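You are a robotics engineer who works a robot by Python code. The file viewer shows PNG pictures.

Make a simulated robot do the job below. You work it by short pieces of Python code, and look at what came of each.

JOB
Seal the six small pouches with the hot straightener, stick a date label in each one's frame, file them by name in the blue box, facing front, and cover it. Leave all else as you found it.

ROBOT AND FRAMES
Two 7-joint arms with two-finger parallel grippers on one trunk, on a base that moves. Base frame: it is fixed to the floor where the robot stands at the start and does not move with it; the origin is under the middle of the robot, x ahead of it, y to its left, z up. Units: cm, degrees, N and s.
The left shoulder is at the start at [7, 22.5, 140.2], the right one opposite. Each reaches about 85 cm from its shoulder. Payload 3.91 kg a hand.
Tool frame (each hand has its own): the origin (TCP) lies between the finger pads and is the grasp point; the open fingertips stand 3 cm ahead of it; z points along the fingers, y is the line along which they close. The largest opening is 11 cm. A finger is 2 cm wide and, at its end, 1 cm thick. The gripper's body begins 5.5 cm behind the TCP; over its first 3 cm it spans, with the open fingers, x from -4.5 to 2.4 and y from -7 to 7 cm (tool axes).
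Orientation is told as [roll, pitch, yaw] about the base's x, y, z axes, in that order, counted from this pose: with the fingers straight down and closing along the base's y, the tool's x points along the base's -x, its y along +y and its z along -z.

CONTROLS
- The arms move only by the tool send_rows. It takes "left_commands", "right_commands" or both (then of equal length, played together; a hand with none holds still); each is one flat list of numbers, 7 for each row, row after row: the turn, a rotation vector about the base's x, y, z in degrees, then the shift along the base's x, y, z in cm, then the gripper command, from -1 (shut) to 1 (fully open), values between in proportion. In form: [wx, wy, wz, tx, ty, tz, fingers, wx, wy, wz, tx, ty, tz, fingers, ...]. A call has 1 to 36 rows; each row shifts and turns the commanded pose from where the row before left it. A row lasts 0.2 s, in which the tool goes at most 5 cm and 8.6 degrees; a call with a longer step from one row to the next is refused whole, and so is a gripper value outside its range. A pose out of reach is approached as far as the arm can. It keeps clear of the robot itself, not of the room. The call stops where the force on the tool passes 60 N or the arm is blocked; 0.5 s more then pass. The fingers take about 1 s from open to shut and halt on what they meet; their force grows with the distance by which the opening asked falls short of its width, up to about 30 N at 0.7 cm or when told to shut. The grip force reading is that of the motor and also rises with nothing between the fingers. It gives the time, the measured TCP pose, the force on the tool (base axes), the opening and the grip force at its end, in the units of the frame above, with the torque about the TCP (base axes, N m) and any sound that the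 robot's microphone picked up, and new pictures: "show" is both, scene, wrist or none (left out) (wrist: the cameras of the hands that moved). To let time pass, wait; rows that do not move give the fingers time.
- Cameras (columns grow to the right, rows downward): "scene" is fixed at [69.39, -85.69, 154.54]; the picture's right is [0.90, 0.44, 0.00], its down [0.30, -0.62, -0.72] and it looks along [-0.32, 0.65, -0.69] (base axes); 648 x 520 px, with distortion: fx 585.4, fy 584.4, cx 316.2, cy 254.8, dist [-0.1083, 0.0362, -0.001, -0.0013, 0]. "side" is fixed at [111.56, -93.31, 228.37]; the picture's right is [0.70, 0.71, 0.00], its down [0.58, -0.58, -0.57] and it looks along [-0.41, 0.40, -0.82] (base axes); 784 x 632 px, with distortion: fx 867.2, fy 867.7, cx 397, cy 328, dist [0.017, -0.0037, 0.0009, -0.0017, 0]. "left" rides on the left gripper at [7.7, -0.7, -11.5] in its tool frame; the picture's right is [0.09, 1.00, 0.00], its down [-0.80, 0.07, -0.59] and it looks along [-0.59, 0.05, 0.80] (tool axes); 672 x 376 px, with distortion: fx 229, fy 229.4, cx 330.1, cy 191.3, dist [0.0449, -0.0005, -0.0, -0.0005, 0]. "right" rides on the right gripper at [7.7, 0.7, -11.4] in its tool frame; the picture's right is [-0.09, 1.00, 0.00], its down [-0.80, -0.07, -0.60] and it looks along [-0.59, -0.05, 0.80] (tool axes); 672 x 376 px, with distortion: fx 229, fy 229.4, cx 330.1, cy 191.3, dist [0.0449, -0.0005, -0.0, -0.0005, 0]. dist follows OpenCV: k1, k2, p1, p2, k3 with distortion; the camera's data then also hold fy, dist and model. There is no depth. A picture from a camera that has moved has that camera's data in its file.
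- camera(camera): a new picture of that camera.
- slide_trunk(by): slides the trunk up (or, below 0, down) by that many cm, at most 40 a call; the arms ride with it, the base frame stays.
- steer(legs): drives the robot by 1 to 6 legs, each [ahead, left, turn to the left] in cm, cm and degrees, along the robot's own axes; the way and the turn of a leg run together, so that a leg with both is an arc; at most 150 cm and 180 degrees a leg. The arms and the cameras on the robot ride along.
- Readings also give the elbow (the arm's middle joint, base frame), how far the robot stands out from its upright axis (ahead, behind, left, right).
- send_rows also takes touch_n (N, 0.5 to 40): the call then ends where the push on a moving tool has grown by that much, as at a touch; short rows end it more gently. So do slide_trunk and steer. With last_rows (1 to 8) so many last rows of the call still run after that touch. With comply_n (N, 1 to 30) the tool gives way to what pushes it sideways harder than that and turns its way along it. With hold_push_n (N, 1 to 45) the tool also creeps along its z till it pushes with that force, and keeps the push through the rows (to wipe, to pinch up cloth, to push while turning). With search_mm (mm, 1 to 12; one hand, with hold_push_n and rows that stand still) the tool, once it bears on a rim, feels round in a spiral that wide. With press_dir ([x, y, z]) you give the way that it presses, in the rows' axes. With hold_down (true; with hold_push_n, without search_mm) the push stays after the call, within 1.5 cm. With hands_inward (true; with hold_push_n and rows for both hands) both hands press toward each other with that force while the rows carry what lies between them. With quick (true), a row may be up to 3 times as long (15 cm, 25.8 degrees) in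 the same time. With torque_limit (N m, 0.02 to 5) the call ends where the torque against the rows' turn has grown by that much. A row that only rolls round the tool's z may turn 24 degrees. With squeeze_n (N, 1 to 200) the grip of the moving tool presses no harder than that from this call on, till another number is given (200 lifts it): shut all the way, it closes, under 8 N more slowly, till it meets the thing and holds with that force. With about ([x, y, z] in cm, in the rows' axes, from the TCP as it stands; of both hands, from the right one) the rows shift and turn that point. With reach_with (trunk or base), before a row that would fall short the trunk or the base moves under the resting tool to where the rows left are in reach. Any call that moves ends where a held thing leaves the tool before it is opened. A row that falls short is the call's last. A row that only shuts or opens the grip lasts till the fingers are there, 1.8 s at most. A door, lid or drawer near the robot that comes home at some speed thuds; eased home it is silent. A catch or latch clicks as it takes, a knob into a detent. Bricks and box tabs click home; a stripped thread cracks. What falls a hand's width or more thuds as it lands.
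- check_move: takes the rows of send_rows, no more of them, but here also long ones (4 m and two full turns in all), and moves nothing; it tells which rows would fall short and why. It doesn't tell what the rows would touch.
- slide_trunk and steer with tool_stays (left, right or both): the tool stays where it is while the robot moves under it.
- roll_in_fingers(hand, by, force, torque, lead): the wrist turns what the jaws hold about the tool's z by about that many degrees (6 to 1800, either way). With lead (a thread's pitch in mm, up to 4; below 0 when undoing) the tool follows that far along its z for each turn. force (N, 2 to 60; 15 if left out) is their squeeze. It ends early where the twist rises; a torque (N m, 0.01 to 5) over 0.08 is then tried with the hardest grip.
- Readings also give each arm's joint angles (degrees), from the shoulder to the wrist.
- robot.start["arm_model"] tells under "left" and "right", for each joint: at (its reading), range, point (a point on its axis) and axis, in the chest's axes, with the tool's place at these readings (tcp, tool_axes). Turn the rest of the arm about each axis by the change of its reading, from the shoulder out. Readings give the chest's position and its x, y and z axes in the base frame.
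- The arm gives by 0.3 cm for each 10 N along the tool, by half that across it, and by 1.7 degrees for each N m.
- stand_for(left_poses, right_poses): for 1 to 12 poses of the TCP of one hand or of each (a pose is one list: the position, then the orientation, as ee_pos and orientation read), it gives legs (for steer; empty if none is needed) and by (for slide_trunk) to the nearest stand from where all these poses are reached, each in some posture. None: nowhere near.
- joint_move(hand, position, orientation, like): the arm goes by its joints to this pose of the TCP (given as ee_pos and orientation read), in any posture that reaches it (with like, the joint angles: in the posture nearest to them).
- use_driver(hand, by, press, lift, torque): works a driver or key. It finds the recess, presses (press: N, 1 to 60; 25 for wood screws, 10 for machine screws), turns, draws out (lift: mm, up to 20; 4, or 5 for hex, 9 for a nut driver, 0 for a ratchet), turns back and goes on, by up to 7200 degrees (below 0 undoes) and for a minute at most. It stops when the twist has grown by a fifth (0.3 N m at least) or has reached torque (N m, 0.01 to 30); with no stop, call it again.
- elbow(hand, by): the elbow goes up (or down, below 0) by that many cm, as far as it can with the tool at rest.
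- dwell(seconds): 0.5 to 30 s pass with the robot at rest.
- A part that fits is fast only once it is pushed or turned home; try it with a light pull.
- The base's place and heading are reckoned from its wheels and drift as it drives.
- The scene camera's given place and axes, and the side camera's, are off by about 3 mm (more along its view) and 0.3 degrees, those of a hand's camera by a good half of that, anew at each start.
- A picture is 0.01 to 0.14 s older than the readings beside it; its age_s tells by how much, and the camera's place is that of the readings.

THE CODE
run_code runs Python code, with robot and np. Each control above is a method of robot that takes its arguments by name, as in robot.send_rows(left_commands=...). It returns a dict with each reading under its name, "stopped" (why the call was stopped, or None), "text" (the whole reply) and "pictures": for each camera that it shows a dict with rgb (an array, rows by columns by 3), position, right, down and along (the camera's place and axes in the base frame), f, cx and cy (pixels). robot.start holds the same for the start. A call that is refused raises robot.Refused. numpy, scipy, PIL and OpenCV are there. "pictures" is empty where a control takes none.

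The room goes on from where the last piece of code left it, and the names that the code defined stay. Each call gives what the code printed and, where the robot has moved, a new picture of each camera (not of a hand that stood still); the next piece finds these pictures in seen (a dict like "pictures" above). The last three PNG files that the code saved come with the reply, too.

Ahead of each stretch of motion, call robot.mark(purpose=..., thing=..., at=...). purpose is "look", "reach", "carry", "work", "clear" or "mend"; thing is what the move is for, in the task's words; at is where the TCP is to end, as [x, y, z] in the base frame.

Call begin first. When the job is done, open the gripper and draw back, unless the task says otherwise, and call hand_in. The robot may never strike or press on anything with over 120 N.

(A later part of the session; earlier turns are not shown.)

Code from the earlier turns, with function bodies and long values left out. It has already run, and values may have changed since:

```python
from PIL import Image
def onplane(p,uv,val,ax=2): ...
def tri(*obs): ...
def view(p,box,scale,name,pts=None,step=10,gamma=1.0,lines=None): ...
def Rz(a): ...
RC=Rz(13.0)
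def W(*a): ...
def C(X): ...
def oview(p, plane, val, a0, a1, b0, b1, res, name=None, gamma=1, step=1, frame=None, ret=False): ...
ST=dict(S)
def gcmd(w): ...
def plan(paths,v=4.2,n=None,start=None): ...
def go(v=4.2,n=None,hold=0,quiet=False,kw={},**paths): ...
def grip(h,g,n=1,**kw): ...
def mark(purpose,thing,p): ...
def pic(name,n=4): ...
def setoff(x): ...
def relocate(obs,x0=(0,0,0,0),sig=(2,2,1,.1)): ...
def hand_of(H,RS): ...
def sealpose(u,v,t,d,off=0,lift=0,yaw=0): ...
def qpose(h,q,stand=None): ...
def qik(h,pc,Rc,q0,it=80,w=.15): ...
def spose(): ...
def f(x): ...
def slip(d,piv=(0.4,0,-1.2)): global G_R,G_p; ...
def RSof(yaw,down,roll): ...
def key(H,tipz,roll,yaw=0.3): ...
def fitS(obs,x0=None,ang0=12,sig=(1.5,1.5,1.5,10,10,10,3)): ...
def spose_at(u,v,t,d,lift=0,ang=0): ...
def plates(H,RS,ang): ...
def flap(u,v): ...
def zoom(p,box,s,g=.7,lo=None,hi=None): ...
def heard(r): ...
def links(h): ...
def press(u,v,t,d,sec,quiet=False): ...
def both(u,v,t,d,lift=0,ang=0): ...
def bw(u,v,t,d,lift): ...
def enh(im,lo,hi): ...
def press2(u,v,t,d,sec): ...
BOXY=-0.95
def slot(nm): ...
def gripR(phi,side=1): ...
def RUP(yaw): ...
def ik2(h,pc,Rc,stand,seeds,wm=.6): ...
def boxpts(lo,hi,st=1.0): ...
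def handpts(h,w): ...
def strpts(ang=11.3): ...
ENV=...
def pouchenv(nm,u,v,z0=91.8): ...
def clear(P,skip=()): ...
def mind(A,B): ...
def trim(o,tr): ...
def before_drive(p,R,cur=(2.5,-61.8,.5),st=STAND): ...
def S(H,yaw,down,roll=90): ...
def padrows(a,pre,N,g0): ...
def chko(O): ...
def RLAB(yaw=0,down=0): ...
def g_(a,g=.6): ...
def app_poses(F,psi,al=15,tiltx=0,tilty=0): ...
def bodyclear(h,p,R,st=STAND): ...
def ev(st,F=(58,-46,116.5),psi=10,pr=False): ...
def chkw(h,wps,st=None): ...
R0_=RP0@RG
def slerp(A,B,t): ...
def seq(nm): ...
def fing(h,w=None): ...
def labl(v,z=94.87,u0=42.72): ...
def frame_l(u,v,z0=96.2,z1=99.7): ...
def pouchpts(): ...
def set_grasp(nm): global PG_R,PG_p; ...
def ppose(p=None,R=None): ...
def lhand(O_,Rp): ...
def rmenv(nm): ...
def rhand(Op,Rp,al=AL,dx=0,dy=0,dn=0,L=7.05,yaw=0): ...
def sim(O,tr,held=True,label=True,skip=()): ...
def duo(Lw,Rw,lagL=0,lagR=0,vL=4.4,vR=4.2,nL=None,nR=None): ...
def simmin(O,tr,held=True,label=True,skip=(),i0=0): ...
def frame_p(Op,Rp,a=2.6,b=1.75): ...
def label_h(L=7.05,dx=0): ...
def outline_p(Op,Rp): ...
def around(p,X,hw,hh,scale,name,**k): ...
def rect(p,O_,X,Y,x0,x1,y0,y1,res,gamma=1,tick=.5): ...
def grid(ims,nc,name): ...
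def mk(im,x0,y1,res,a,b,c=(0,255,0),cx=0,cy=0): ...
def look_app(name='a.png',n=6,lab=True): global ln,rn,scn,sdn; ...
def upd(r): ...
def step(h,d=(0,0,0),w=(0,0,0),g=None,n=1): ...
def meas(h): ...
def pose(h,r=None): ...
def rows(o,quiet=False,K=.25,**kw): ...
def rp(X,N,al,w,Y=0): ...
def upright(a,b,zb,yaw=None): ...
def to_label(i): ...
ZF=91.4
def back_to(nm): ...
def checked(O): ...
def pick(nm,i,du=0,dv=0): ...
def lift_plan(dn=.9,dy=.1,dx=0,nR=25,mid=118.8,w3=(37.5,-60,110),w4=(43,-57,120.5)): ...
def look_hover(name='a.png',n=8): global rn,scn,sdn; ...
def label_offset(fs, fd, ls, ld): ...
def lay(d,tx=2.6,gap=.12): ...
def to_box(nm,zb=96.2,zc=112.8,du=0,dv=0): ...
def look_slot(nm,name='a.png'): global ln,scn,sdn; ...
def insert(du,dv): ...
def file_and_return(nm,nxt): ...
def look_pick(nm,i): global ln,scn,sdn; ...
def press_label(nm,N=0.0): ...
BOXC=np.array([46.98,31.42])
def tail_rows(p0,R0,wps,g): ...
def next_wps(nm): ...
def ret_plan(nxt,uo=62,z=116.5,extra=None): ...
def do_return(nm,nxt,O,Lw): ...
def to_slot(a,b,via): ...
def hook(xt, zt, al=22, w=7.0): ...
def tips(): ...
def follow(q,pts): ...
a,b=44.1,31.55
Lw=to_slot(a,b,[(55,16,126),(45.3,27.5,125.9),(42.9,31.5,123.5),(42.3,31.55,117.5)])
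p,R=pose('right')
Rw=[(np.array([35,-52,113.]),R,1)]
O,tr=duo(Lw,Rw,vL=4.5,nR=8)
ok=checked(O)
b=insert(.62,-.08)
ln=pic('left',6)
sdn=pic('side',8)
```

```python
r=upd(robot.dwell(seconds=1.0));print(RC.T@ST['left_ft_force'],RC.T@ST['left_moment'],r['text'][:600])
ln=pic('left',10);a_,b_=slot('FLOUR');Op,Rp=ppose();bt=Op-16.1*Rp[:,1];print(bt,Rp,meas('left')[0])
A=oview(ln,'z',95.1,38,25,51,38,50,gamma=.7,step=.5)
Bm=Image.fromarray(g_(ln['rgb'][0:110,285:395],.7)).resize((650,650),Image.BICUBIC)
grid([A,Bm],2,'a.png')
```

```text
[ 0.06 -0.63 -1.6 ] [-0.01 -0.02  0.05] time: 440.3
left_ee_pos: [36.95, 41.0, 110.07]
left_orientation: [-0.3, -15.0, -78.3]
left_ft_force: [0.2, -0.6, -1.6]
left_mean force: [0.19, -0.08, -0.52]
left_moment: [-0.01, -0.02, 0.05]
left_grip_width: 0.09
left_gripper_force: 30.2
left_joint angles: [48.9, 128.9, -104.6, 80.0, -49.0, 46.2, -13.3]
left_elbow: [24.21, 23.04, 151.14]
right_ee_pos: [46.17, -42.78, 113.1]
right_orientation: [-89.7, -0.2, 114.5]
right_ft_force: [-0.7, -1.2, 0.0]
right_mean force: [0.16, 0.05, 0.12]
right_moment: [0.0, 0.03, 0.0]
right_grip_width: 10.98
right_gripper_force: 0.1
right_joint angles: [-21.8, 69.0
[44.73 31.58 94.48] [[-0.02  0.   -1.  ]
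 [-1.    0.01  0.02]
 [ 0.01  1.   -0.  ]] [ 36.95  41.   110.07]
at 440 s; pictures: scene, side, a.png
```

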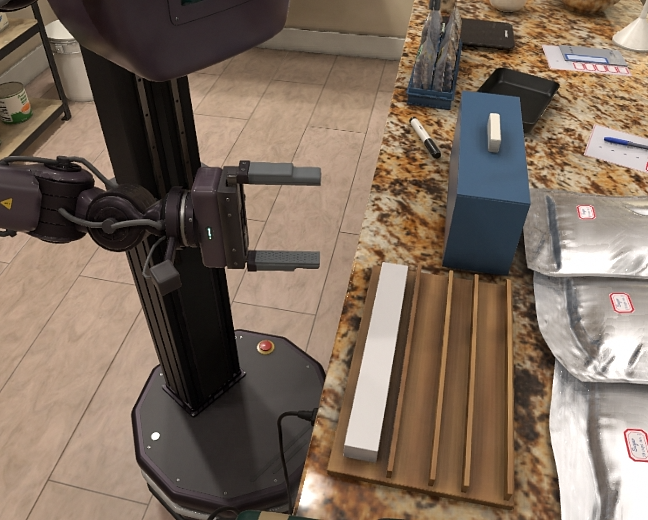

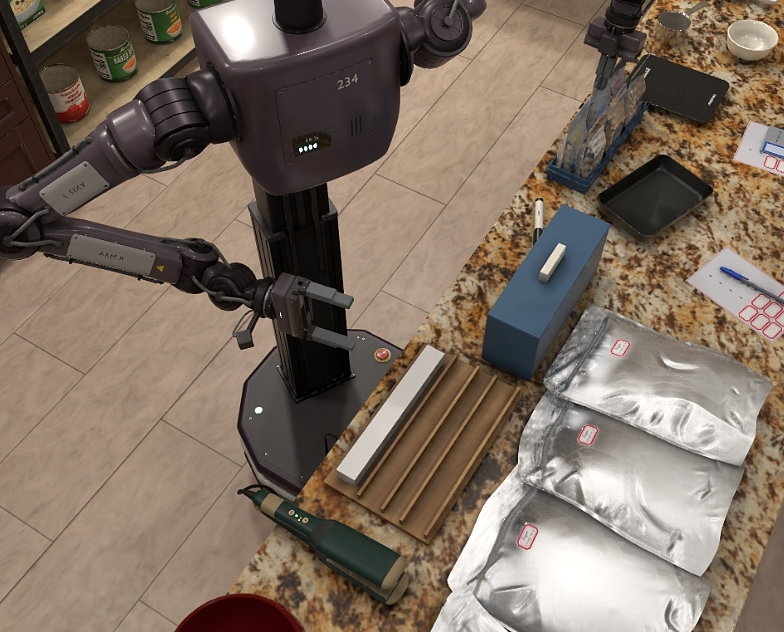

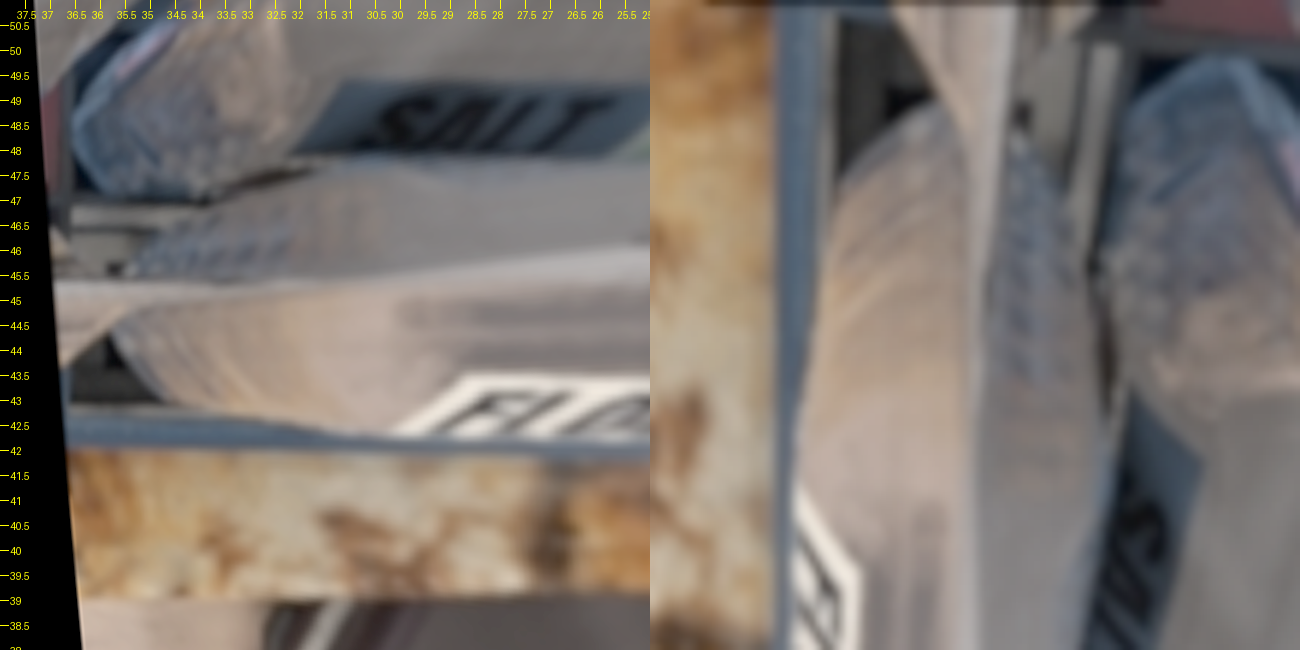

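```python
O={'left':np.r_[step('left',(.08,-.03,-.1)),step('left',(0,0,-.6),n=2),step('left',(0,0,-1.8),n=4),step('left',(0,0,-.75),n=3)]}
r=rows(O,touch_n=3.5)
Op,Rp=ppose();b=Op-16.1*Rp[:,1];print('bottom',b)
ln=pic('left',6);scn=pic('scene',8);sdn=pic('side',8)
around(sdn,(47,31.5,99),90,90,5,'a.png',gamma=.7)
view(ln,(200,0,460,260),3,'b.png')
```

```text
left p [ 44.79  31.69 106.77] z [-0.01 -0.26 -0.96] x [ 0.02  0.96 -0.26] w 0.09 gf 30.2 F [ 0.22  0.05 -2.  ] M [0.   0.01 0.01] q [  53.  126. -110.   78.  -46.   44.  -12.]
time: 442.6 | left joints allow a turn about the tool's z of: [230.0, -200.0] | stopped: None
bottom [44.78 31.55 91.21]
at 443 s; pictures: scene, left, side, a.png, b.png
```

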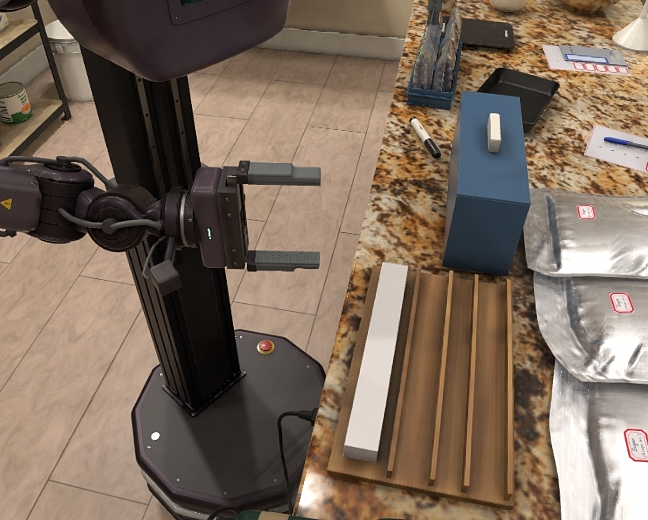

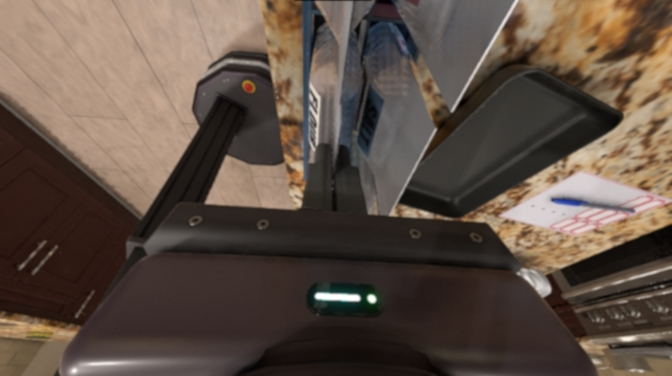

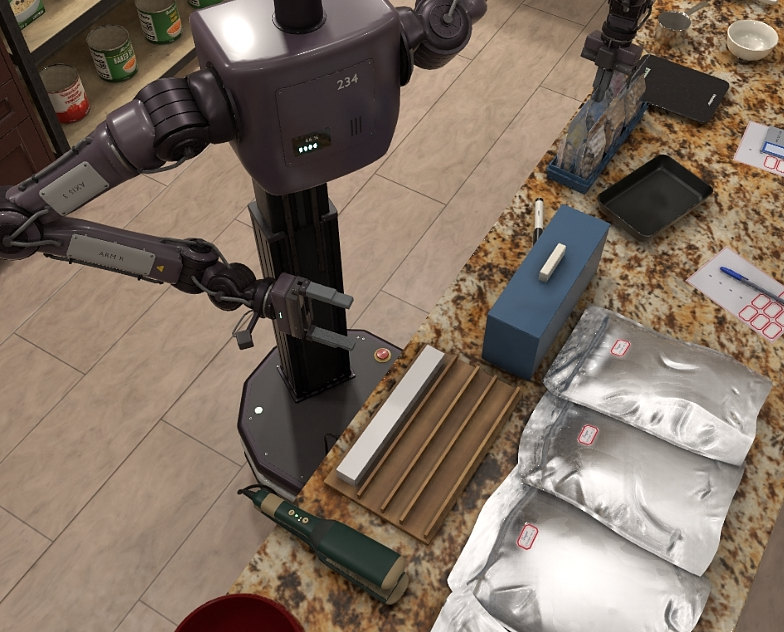

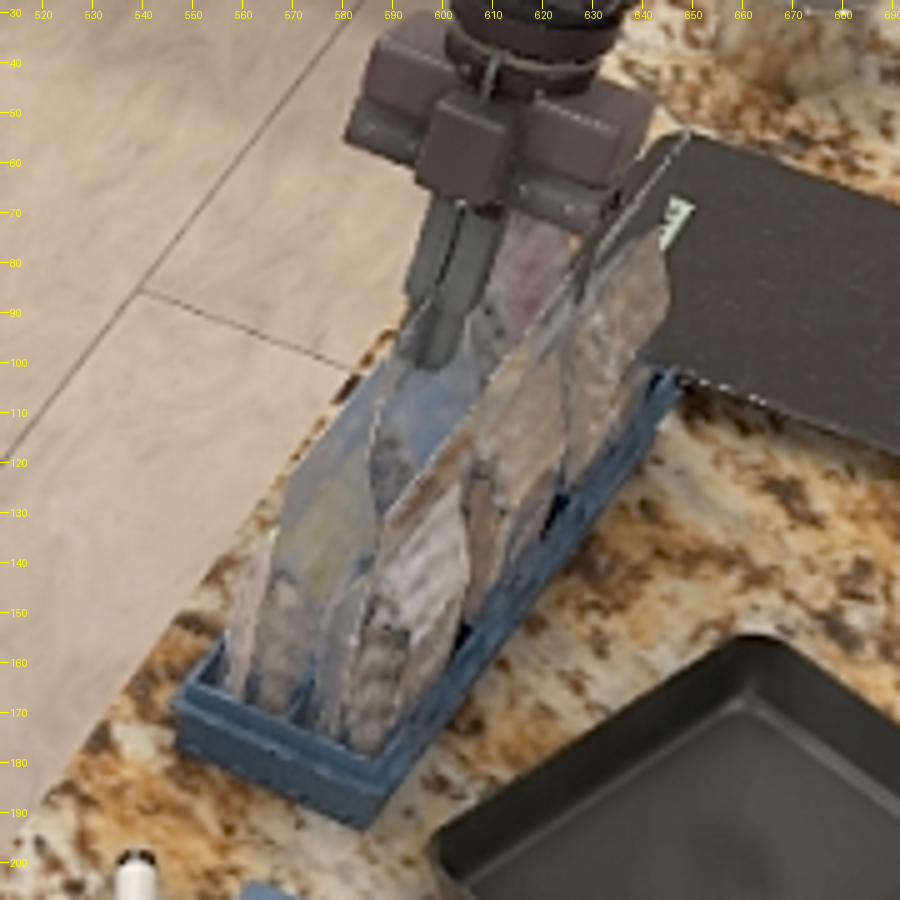

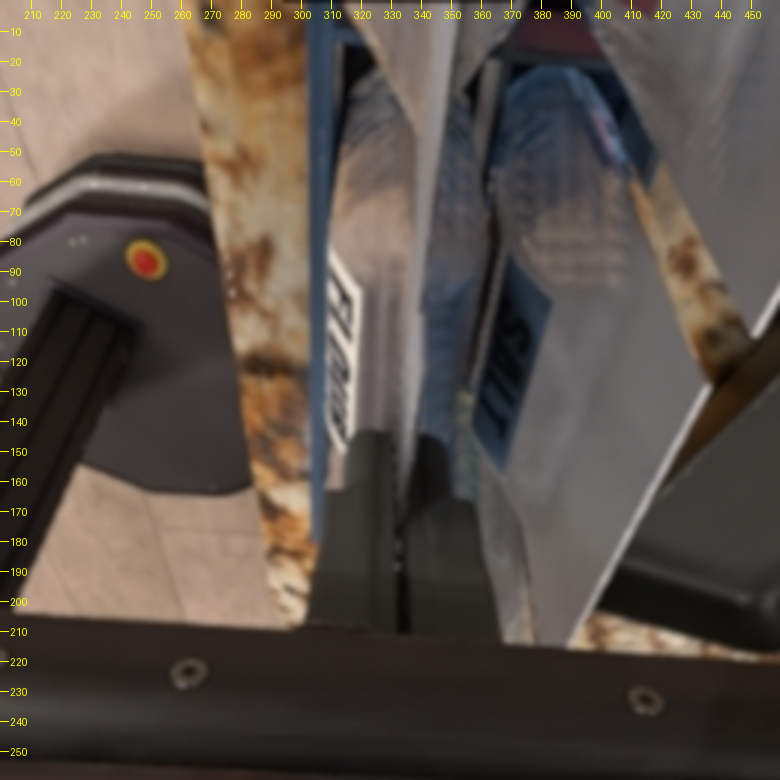

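```python
pouchenv('FLOUR',b[0],b[1],ZF)
scn=pic('scene',12);sdn=pic('side',12)
view(scn,(430,80,545,285),5,'a.png');view(sdn,(470,195,625,390),5.5,'b.png')
print(ENV['cover'],ENV['knob'],ENV['box'])
```

```text
((52.5, -32.4, 90.9), (63.1, -1.6, 105)) ((56.9, -20.6, 105), (58.7, -13.4, 107.6)) ((42.2, 15.7, 90.9), (52.2, 46.5, 95.2))
at 443 s; pictures: a.png, b.png
```

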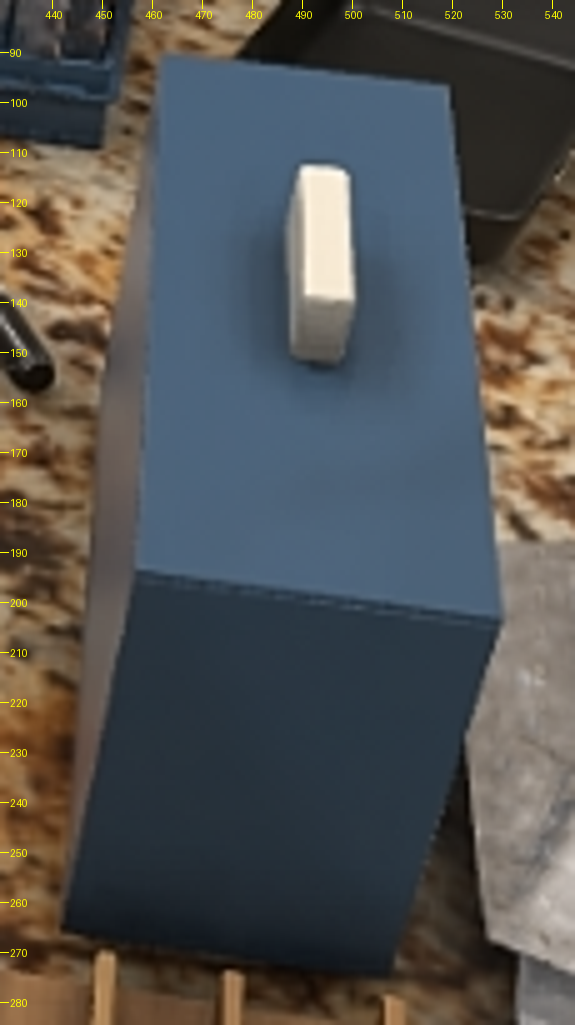

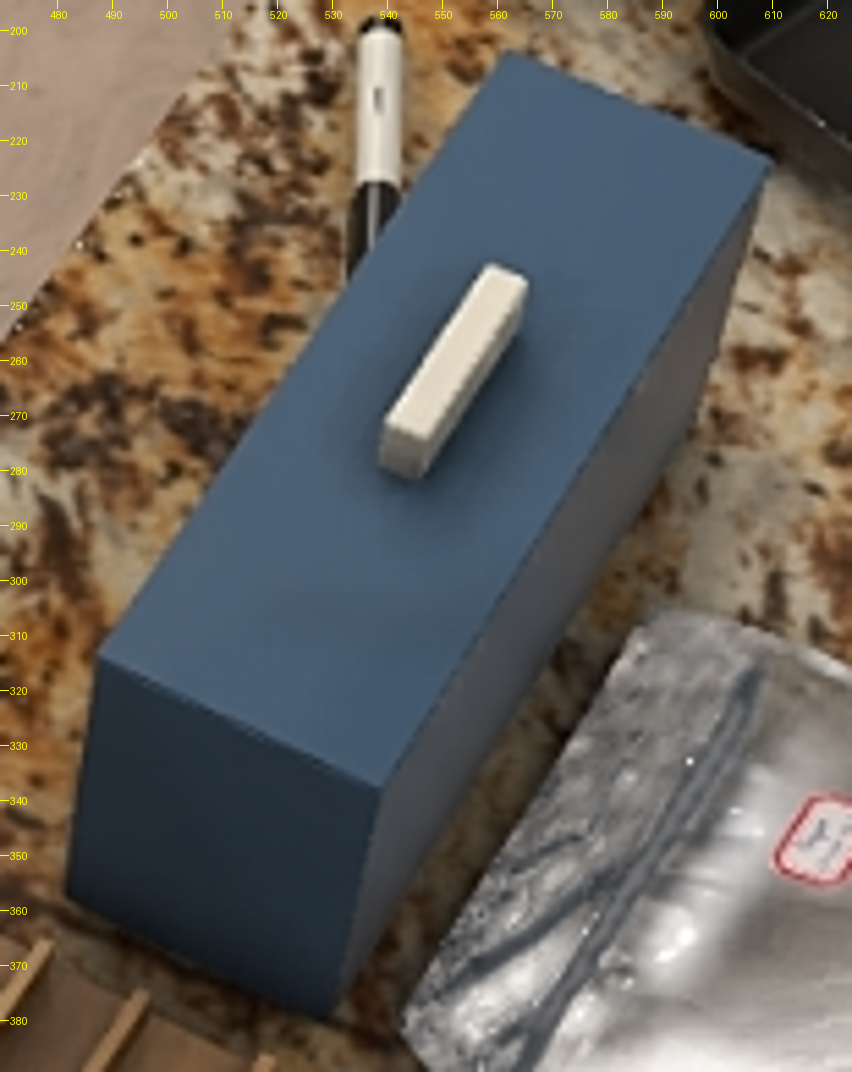

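```python
sa=lambda X,Y:(430+X/5-.5,80+Y/5-.5);sb=lambda X,Y:(470+X/5.5-.5,195+Y/5.5-.5)
PT={'top far-front':((160,55),(508,48)),'top far-back':((449,86),(774,160)),'top near-back':((502,621),(381,787)),'top near-front':((136,569),(98,653)),
'bot near-front':((61,932),(64,893)),'bot near-back':((392,978),(329,1023)),
'knob far-front':((299,164),(489,261)),'knob far-back':((350,168),(530,279)),'knob near-back':((356,298),(425,438)),'knob near-front':((302,294),(384,420)),'knob foot nf':((290,358),(379,466)),'knob foot nb':((344,364),(421,484))}
CV={}
for k,(a_,b_) in PT.items():
    X,e=tri((scn,np.array(sa(*a_))),(sdn,np.array(sb(*b_))));CV[k]=C(X);print(k,CV[k].round(2),e)
top=np.array([CV[k] for k in list(PT)[:4]]);print('centre',top.mean(0))
e1=(top[0]+top[1]-top[2]-top[3])/2;e2=(top[1]+top[2]-top[0]-top[3])/2;print(np.linalg.norm(e1),np.degrees(np.arctan2(-e1[0],e1[1])),np.linalg.norm(e2),np.degrees(np.arctan2(e2[1],e2[0])))
view(scn,(398,60,468,120),13,'a.png',gamma=.7,step=5);view(sdn,(540,90,656,200),8,'b.png',gamma=.7)
```

```text
top far-front [ 52.45  -1.5  104.9 ] [0.01, 0.04]
top far-back [ 62.55  -1.54 105.12] [0.01, 0.03]
top near-back [ 63.06 -32.03 104.96] [0.36, 0.3]
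top near-front [ 53.03 -32.2  104.99] [0.07, 0.04]
bot near-front [ 53.02 -32.12  90.79] [0.26, 0.22]
bot near-back [ 63.17 -32.06  91.01] [0.37, 0.31]
knob far-front [ 56.91 -12.9  107.5 ] [0.06, 0.03]
knob far-back [ 58.47 -13.06 107.7 ] [0.07, 0.09]
knob near-back [ 58.58 -20.97 107.75] [0.06, 0.08]
knob near-front [ 57.04 -20.81 107.52] [0.13, 0.08]
knob foot nf [ 57.16 -20.75 105.2 ] [0.37, 0.29]
knob foot nb [ 58.73 -20.83 105.33] [0.06, 0.02]
centre [ 57.77 -16.82 104.99]
30.59682044658824 1.017420119685223 10.064534117277852 0.39271495993268873
at 443 s; pictures: a.png, b.png
```

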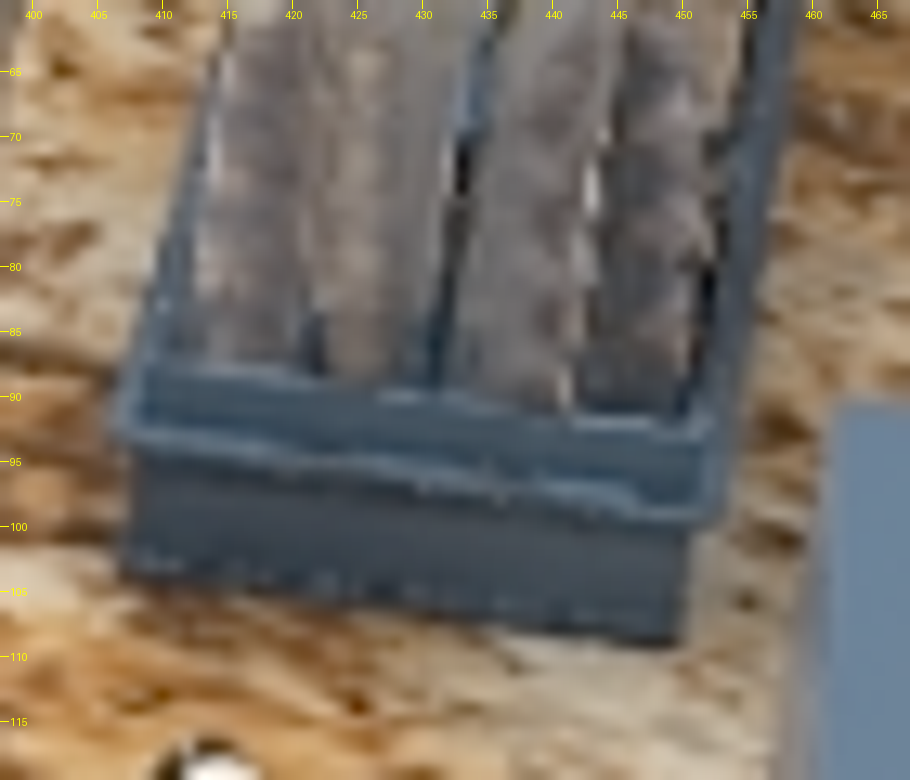

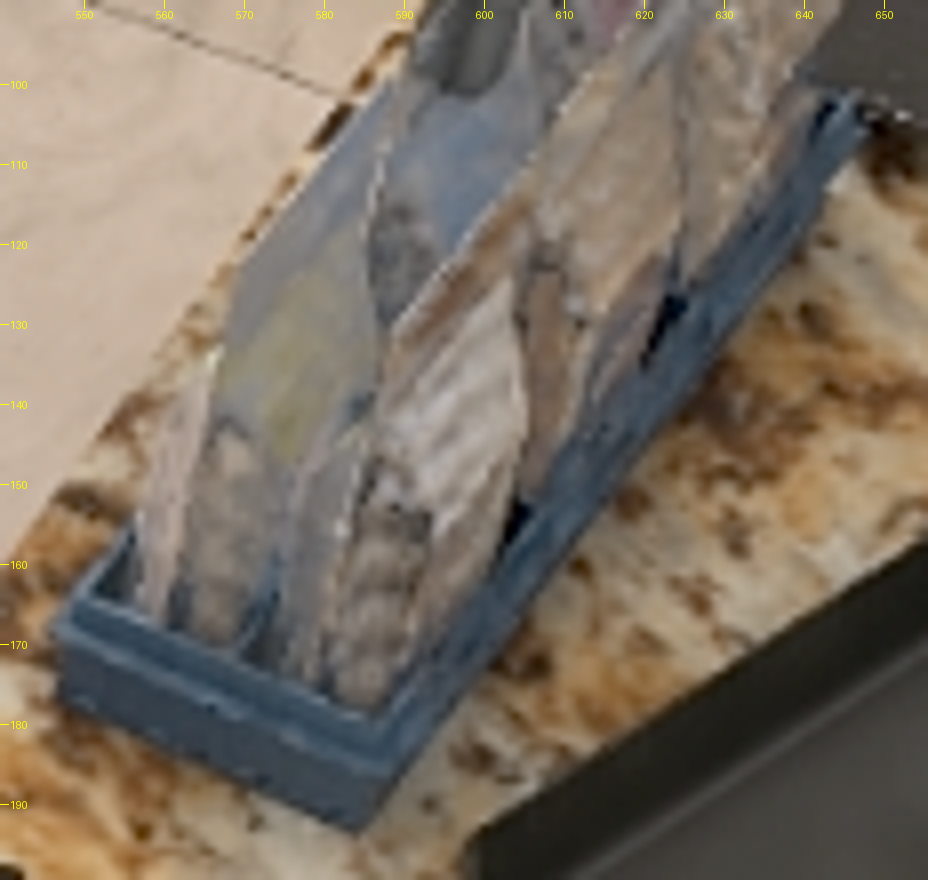

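```python
sa=lambda X,Y:(398+X/13-.5,60+Y/13-.5);sb=lambda X,Y:(540+X/8-.5,90+Y/8-.5)
PB={'rim nf':((141,364),(72,598)),'rim nb':((708,430),(372,724)),'ledge nf':((112,434),(50,629)),'ledge nb':((718,520),(378,765)),'bot nf':((118,577),(57,697)),'bot nb':((680,648),(358,832))}
BX={}
for k,(a_,b_) in PB.items():
    X,e=tri((scn,np.array(sa(*a_))),(sdn,np.array(sb(*b_))));BX[k]=C(X);print(k,BX[k].round(2),e)
for z in(95.0,95.2): print('rim fb',C(onplane(sdn,np.array(sb(848,95)),z)),'rim nb',C(onplane(sdn,np.array(sb(372,724)),z)),'rim nf',C(onplane(sdn,np.array(sb(72,598)),z)))
for z in(93.4,93.6): print('ledge fb',C(onplane(sdn,np.array(sb(866,128)),z)),'nb',C(onplane(sdn,np.array(sb(378,765)),z)),'nf',C(onplane(sdn,np.array(sb(50,629)),z)))
def rectl(c,yaw,a,b,z):
    return [W(np.r_[c,z]+Rz(yaw)@[i*a/2,j*b/2,0]) for i,j in((-1,-1),(1,-1),(1,1),(-1,1),(-1,-1))]
L=[rectl(BOXC,BOXY,9.05,30,95.1),rectl(BOXC,BOXY,10.05,30.8,93.4)]
view(scn,(398,10,478,120),8,'a.png',gamma=.7,step=5,lines=L);view(sdn,(540,80,656,200),8,'b.png',gamma=.7,lines=L)
# the hand camera's view of the walls, from where the hand stands
ln=pic('left',10);oview(ln,'z',95.1,40,14,54,38,45,'c.png',gamma=.7,step=1)
```

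```text
rim nf [42.08 16.5  94.97] [0.14, 0.1]
rim nb [51.21 16.02 95.36] [0.62, 0.65]
ledge nf [41.73 16.29 93.78] [0.01, 0.02]
ledge nb [51.57 16.41 93.62] [0.89, 0.92]
bot nf [42.05 16.99 90.79] [0.02, 0.02]
bot nb [51.41 16.38 91.15] [0.32, 0.35]
rim fb [51.76 46.46 95.  ] rim nb [50.98 16.49 95.  ] rim nf [42.11 16.46 95.  ]
rim fb [51.81 46.22 95.2 ] rim nb [51.03 16.29 95.2 ] rim nf [42.18 16.26 95.2 ]
ledge fb [52.33 47.37 93.4 ] nb [51.33 16.78 93.4 ] nf [41.59 16.67 93.4 ]
ledge fb [52.38 47.12 93.6 ] nb [51.38 16.59 93.6 ] nf [41.66 16.47 93.6 ]
at 443 s; pictures: a.png, b.png, c.png
```

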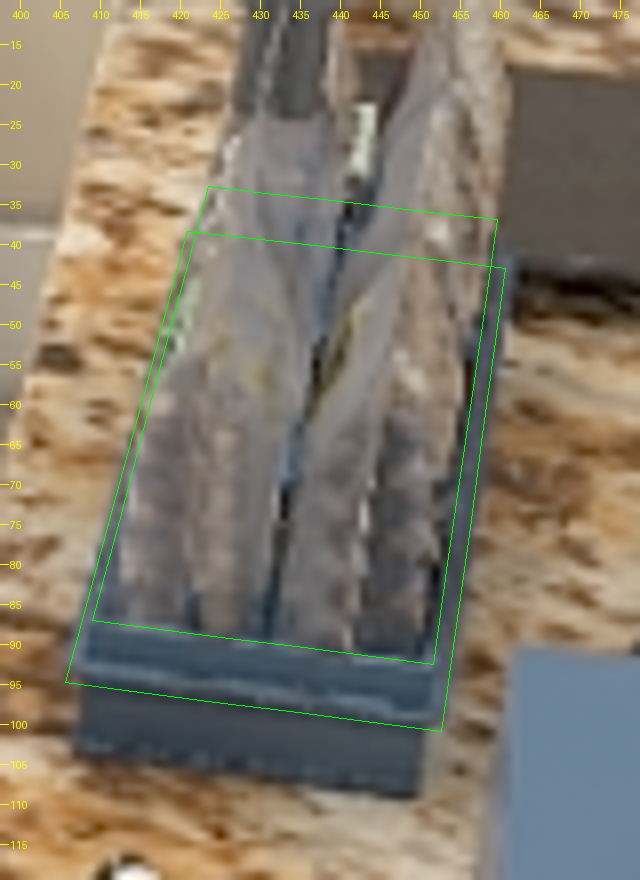

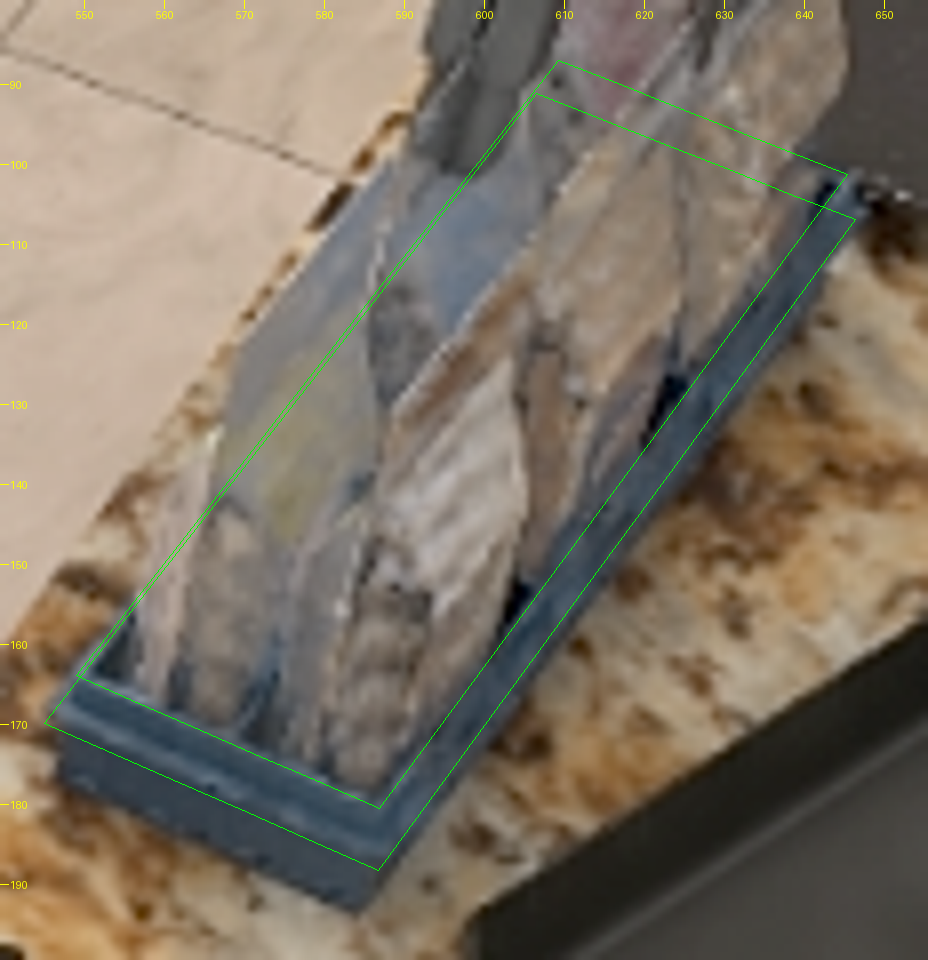

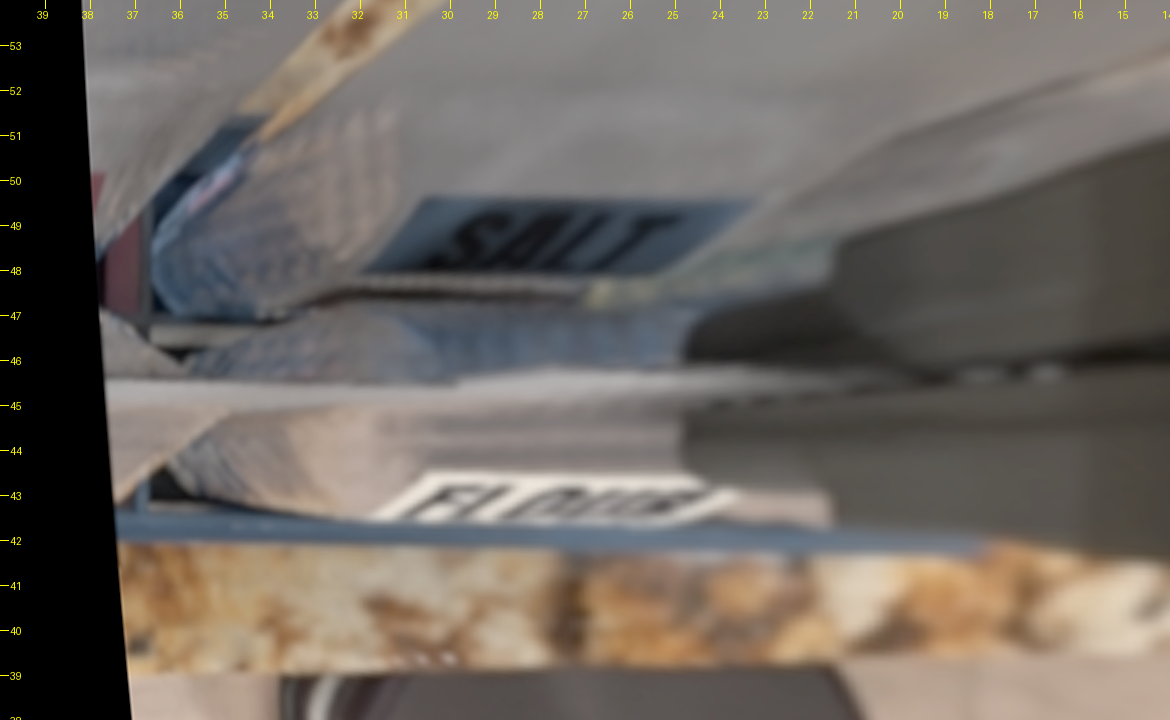

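```python
KC=np.array([57.76,-16.9]);KY=1.0;RK=Rz(KY)@R0_;PK=np.array([KC[0]-.01,KC[1]+.5,108.4])
p,R=pose('left');g=gcmd(3.4)
Lw=[(p-4.6*R[:,2],R,gcmd(2.4)),(np.array([49.5,25.5,114.8]),R0_,gcmd(2.8)),(np.array([56.5,5,115.5]),RK,g),(PK+[0,4.5,6],RK,g),(PK-4.2*RK[:,2],RK,g)]
O,tr=plan({'left':Lw},4.8);simmin(O,tr,held=False,label=False)
RB=Rz(-1.2)@R0_
tail=[(PK,RK),(PK+[0,0,6],RK),((57.5,0,122),RK),((56,16,126.5),RB),((49.5,28,127),RB),((47,32.1,126.5),RB),((47,32.1,118),RB),((47,32.1,110.8),RB)]
full=np.r_[O['left'],tail_rows(Lw[-1][0],RK,tail,g)]
print(len(O['left']),robot.check_move(left_commands=[float(x) for x in full.ravel()])['text'])
```

```text
left [0.1, 0.1, 0.8, 2.6, 3.9, 4.3, 4.6, 5.7, 8.9, 9.6, 7.8, 7.1, 6.0, 4.0, 2.6, 1.8] (0.1, 'FLOUR_f')
right [13.2, 13.2, 13.2, 13.2, 13.2, 13.2, 13.2, 13.2, 13.2, 13.2, 13.2, 13.2, 13.2, 13.2, 13.2, 13.2] (13.2, 'ledge')
LR [78.8, 79.3, 80.0, 78.5, 75.3, 71.5, 67.6, 63.8, 59.9, 55.8, 51.6, 47.5, 43.4, 39.9, 37.8, 36.8]
15 every row is in reach
at 443 s; pictures: scene, side
```

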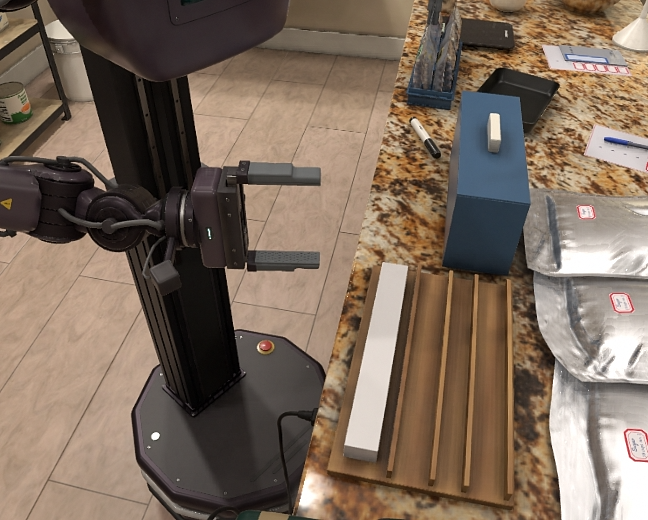

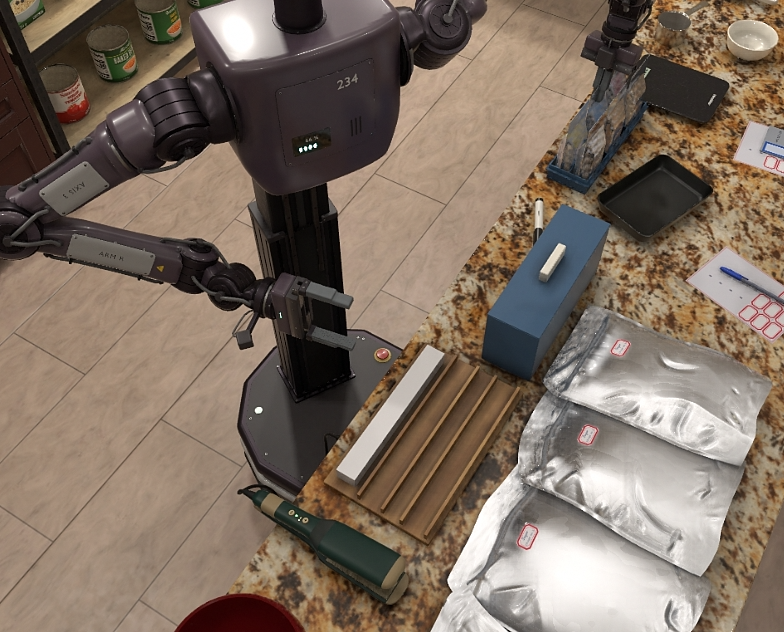

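```python
p,R=pose('left')
mark('clear','FLOUR pouch, filed',p-4.6*R[:,2])
r=grip('left',gcmd(2.0),2,quiet=True)
mark('reach','knob of the blue cover',PK)
r=go(left=[(p-4.6*R[:,2],R,gcmd(2.4)),(np.array([48.5,25.5,114.8]),R0_,gcmd(2.8)),(np.array([52,15.5,115.2]),R0_,g)],v=4.8)
ln=pic('left',10);scn=pic('scene',8);sdn=pic('side',8)
grid([oview(ln,'z',95.1,23,12,53,40,55,gamma=.7,step=.5),oview(ln,'z',93.55,23,12,53,40,55,gamma=.7,step=.5)],2,'a.png')
around(sdn,(47,31.5,99),90,90,5,'b.png',gamma=.7)
```

```text
left p [ 52.02  15.48 115.18] z [ 0.   -0.26 -0.97] x [ 0.    0.97 -0.26] w 3.37 gf 0.0 F [ 0.29 -0.07 -0.5 ] M [-0.03  0.01 -0.03] q [ 51. 136. -81. 110. -58.  33.  12.]
time: 445.9 | left joints allow a turn about the tool's z of: [230.0, -160.0] | stopped: None
at 446 s; pictures: scene, left, side, a.png, b.png
```

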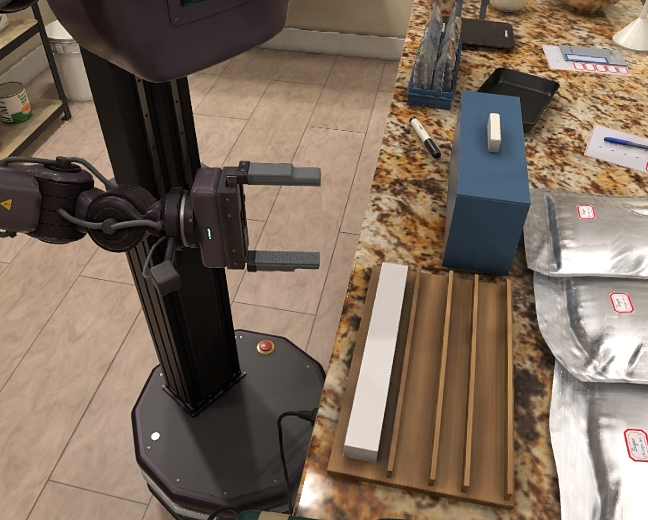

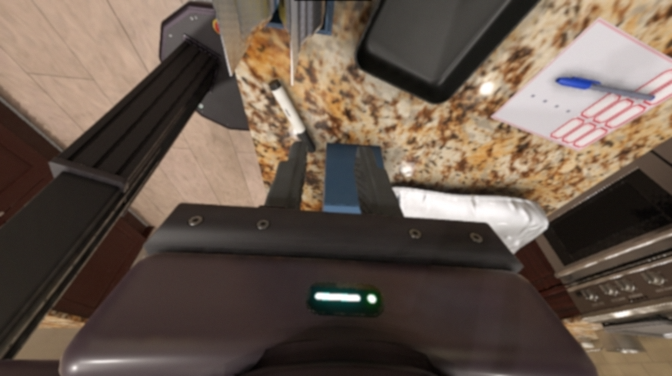

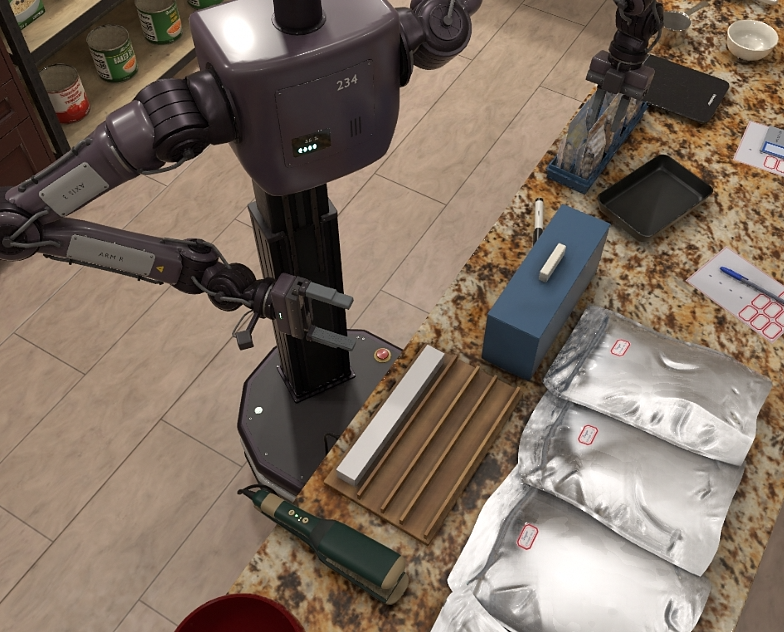

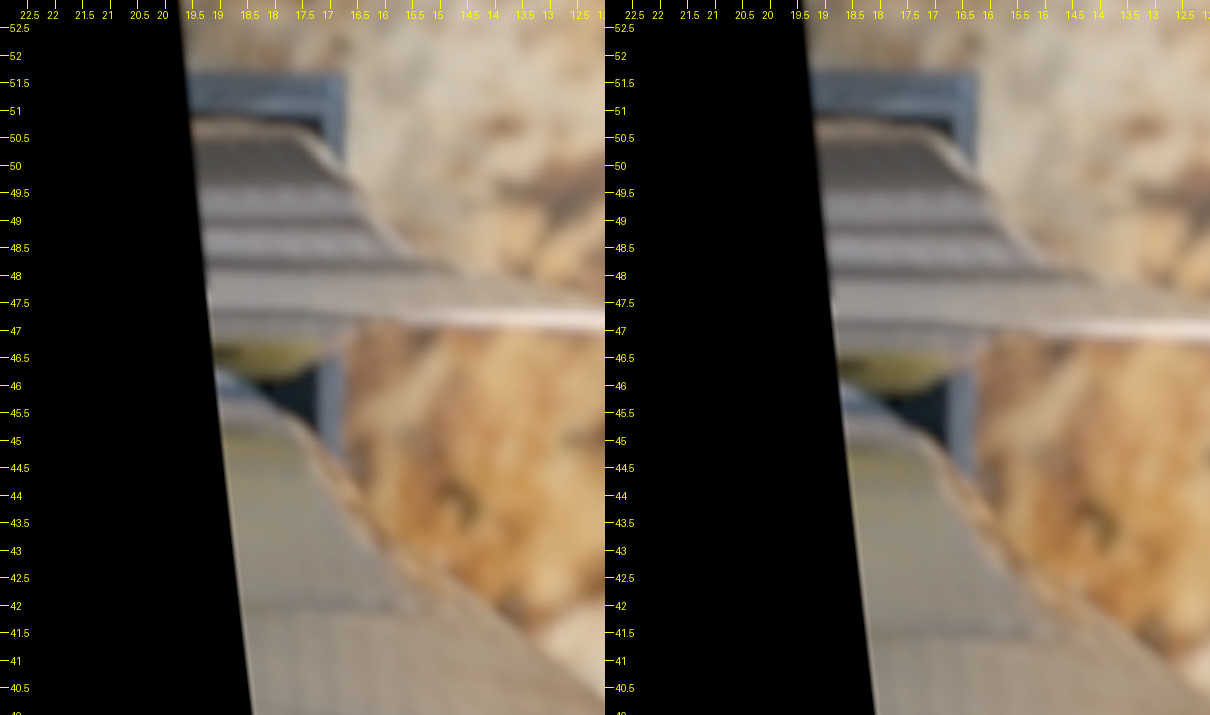

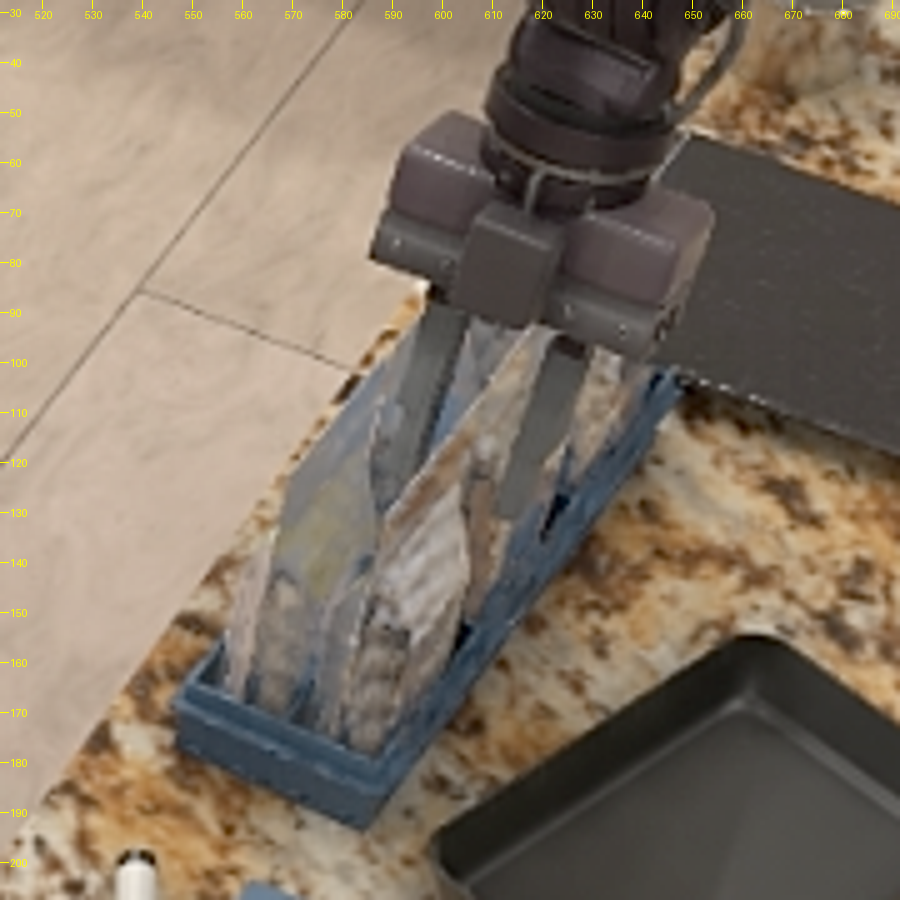

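```python
r=go(left=[(np.array([56.3,3,115.3]),RK,g),(PK+[0,4.5,6],RK,g),(PK-4.2*RK[:,2],RK,g)],v=4.8)
ln=pic('left',10)
grid([oview(ln,'z',107.6,-9,-25,61,54.5,70,gamma=1,step=.5),oview(ln,'z',105,-6,-34,65,50.5,40,gamma=.8,step=1)],1,'a.png')
print(chkw('left',tail))
```

```text
left p [ 57.74 -15.32 112.48] z [ 0.   -0.26 -0.97] x [-0.02  0.97 -0.26] w 3.37 gf 0.0 F [-0.87  1.12 -0.3 ] M [ 0.02 -0.01  0.  ] q [ 50.  96. -56. 128. -70.   6.  65.]
time: 449.0 | left joints allow a turn about the tool's z of: [230.0, -100.0] | stopped: None
every row is in reach
at 449 s; pictures: scene, left, side, a.png
```

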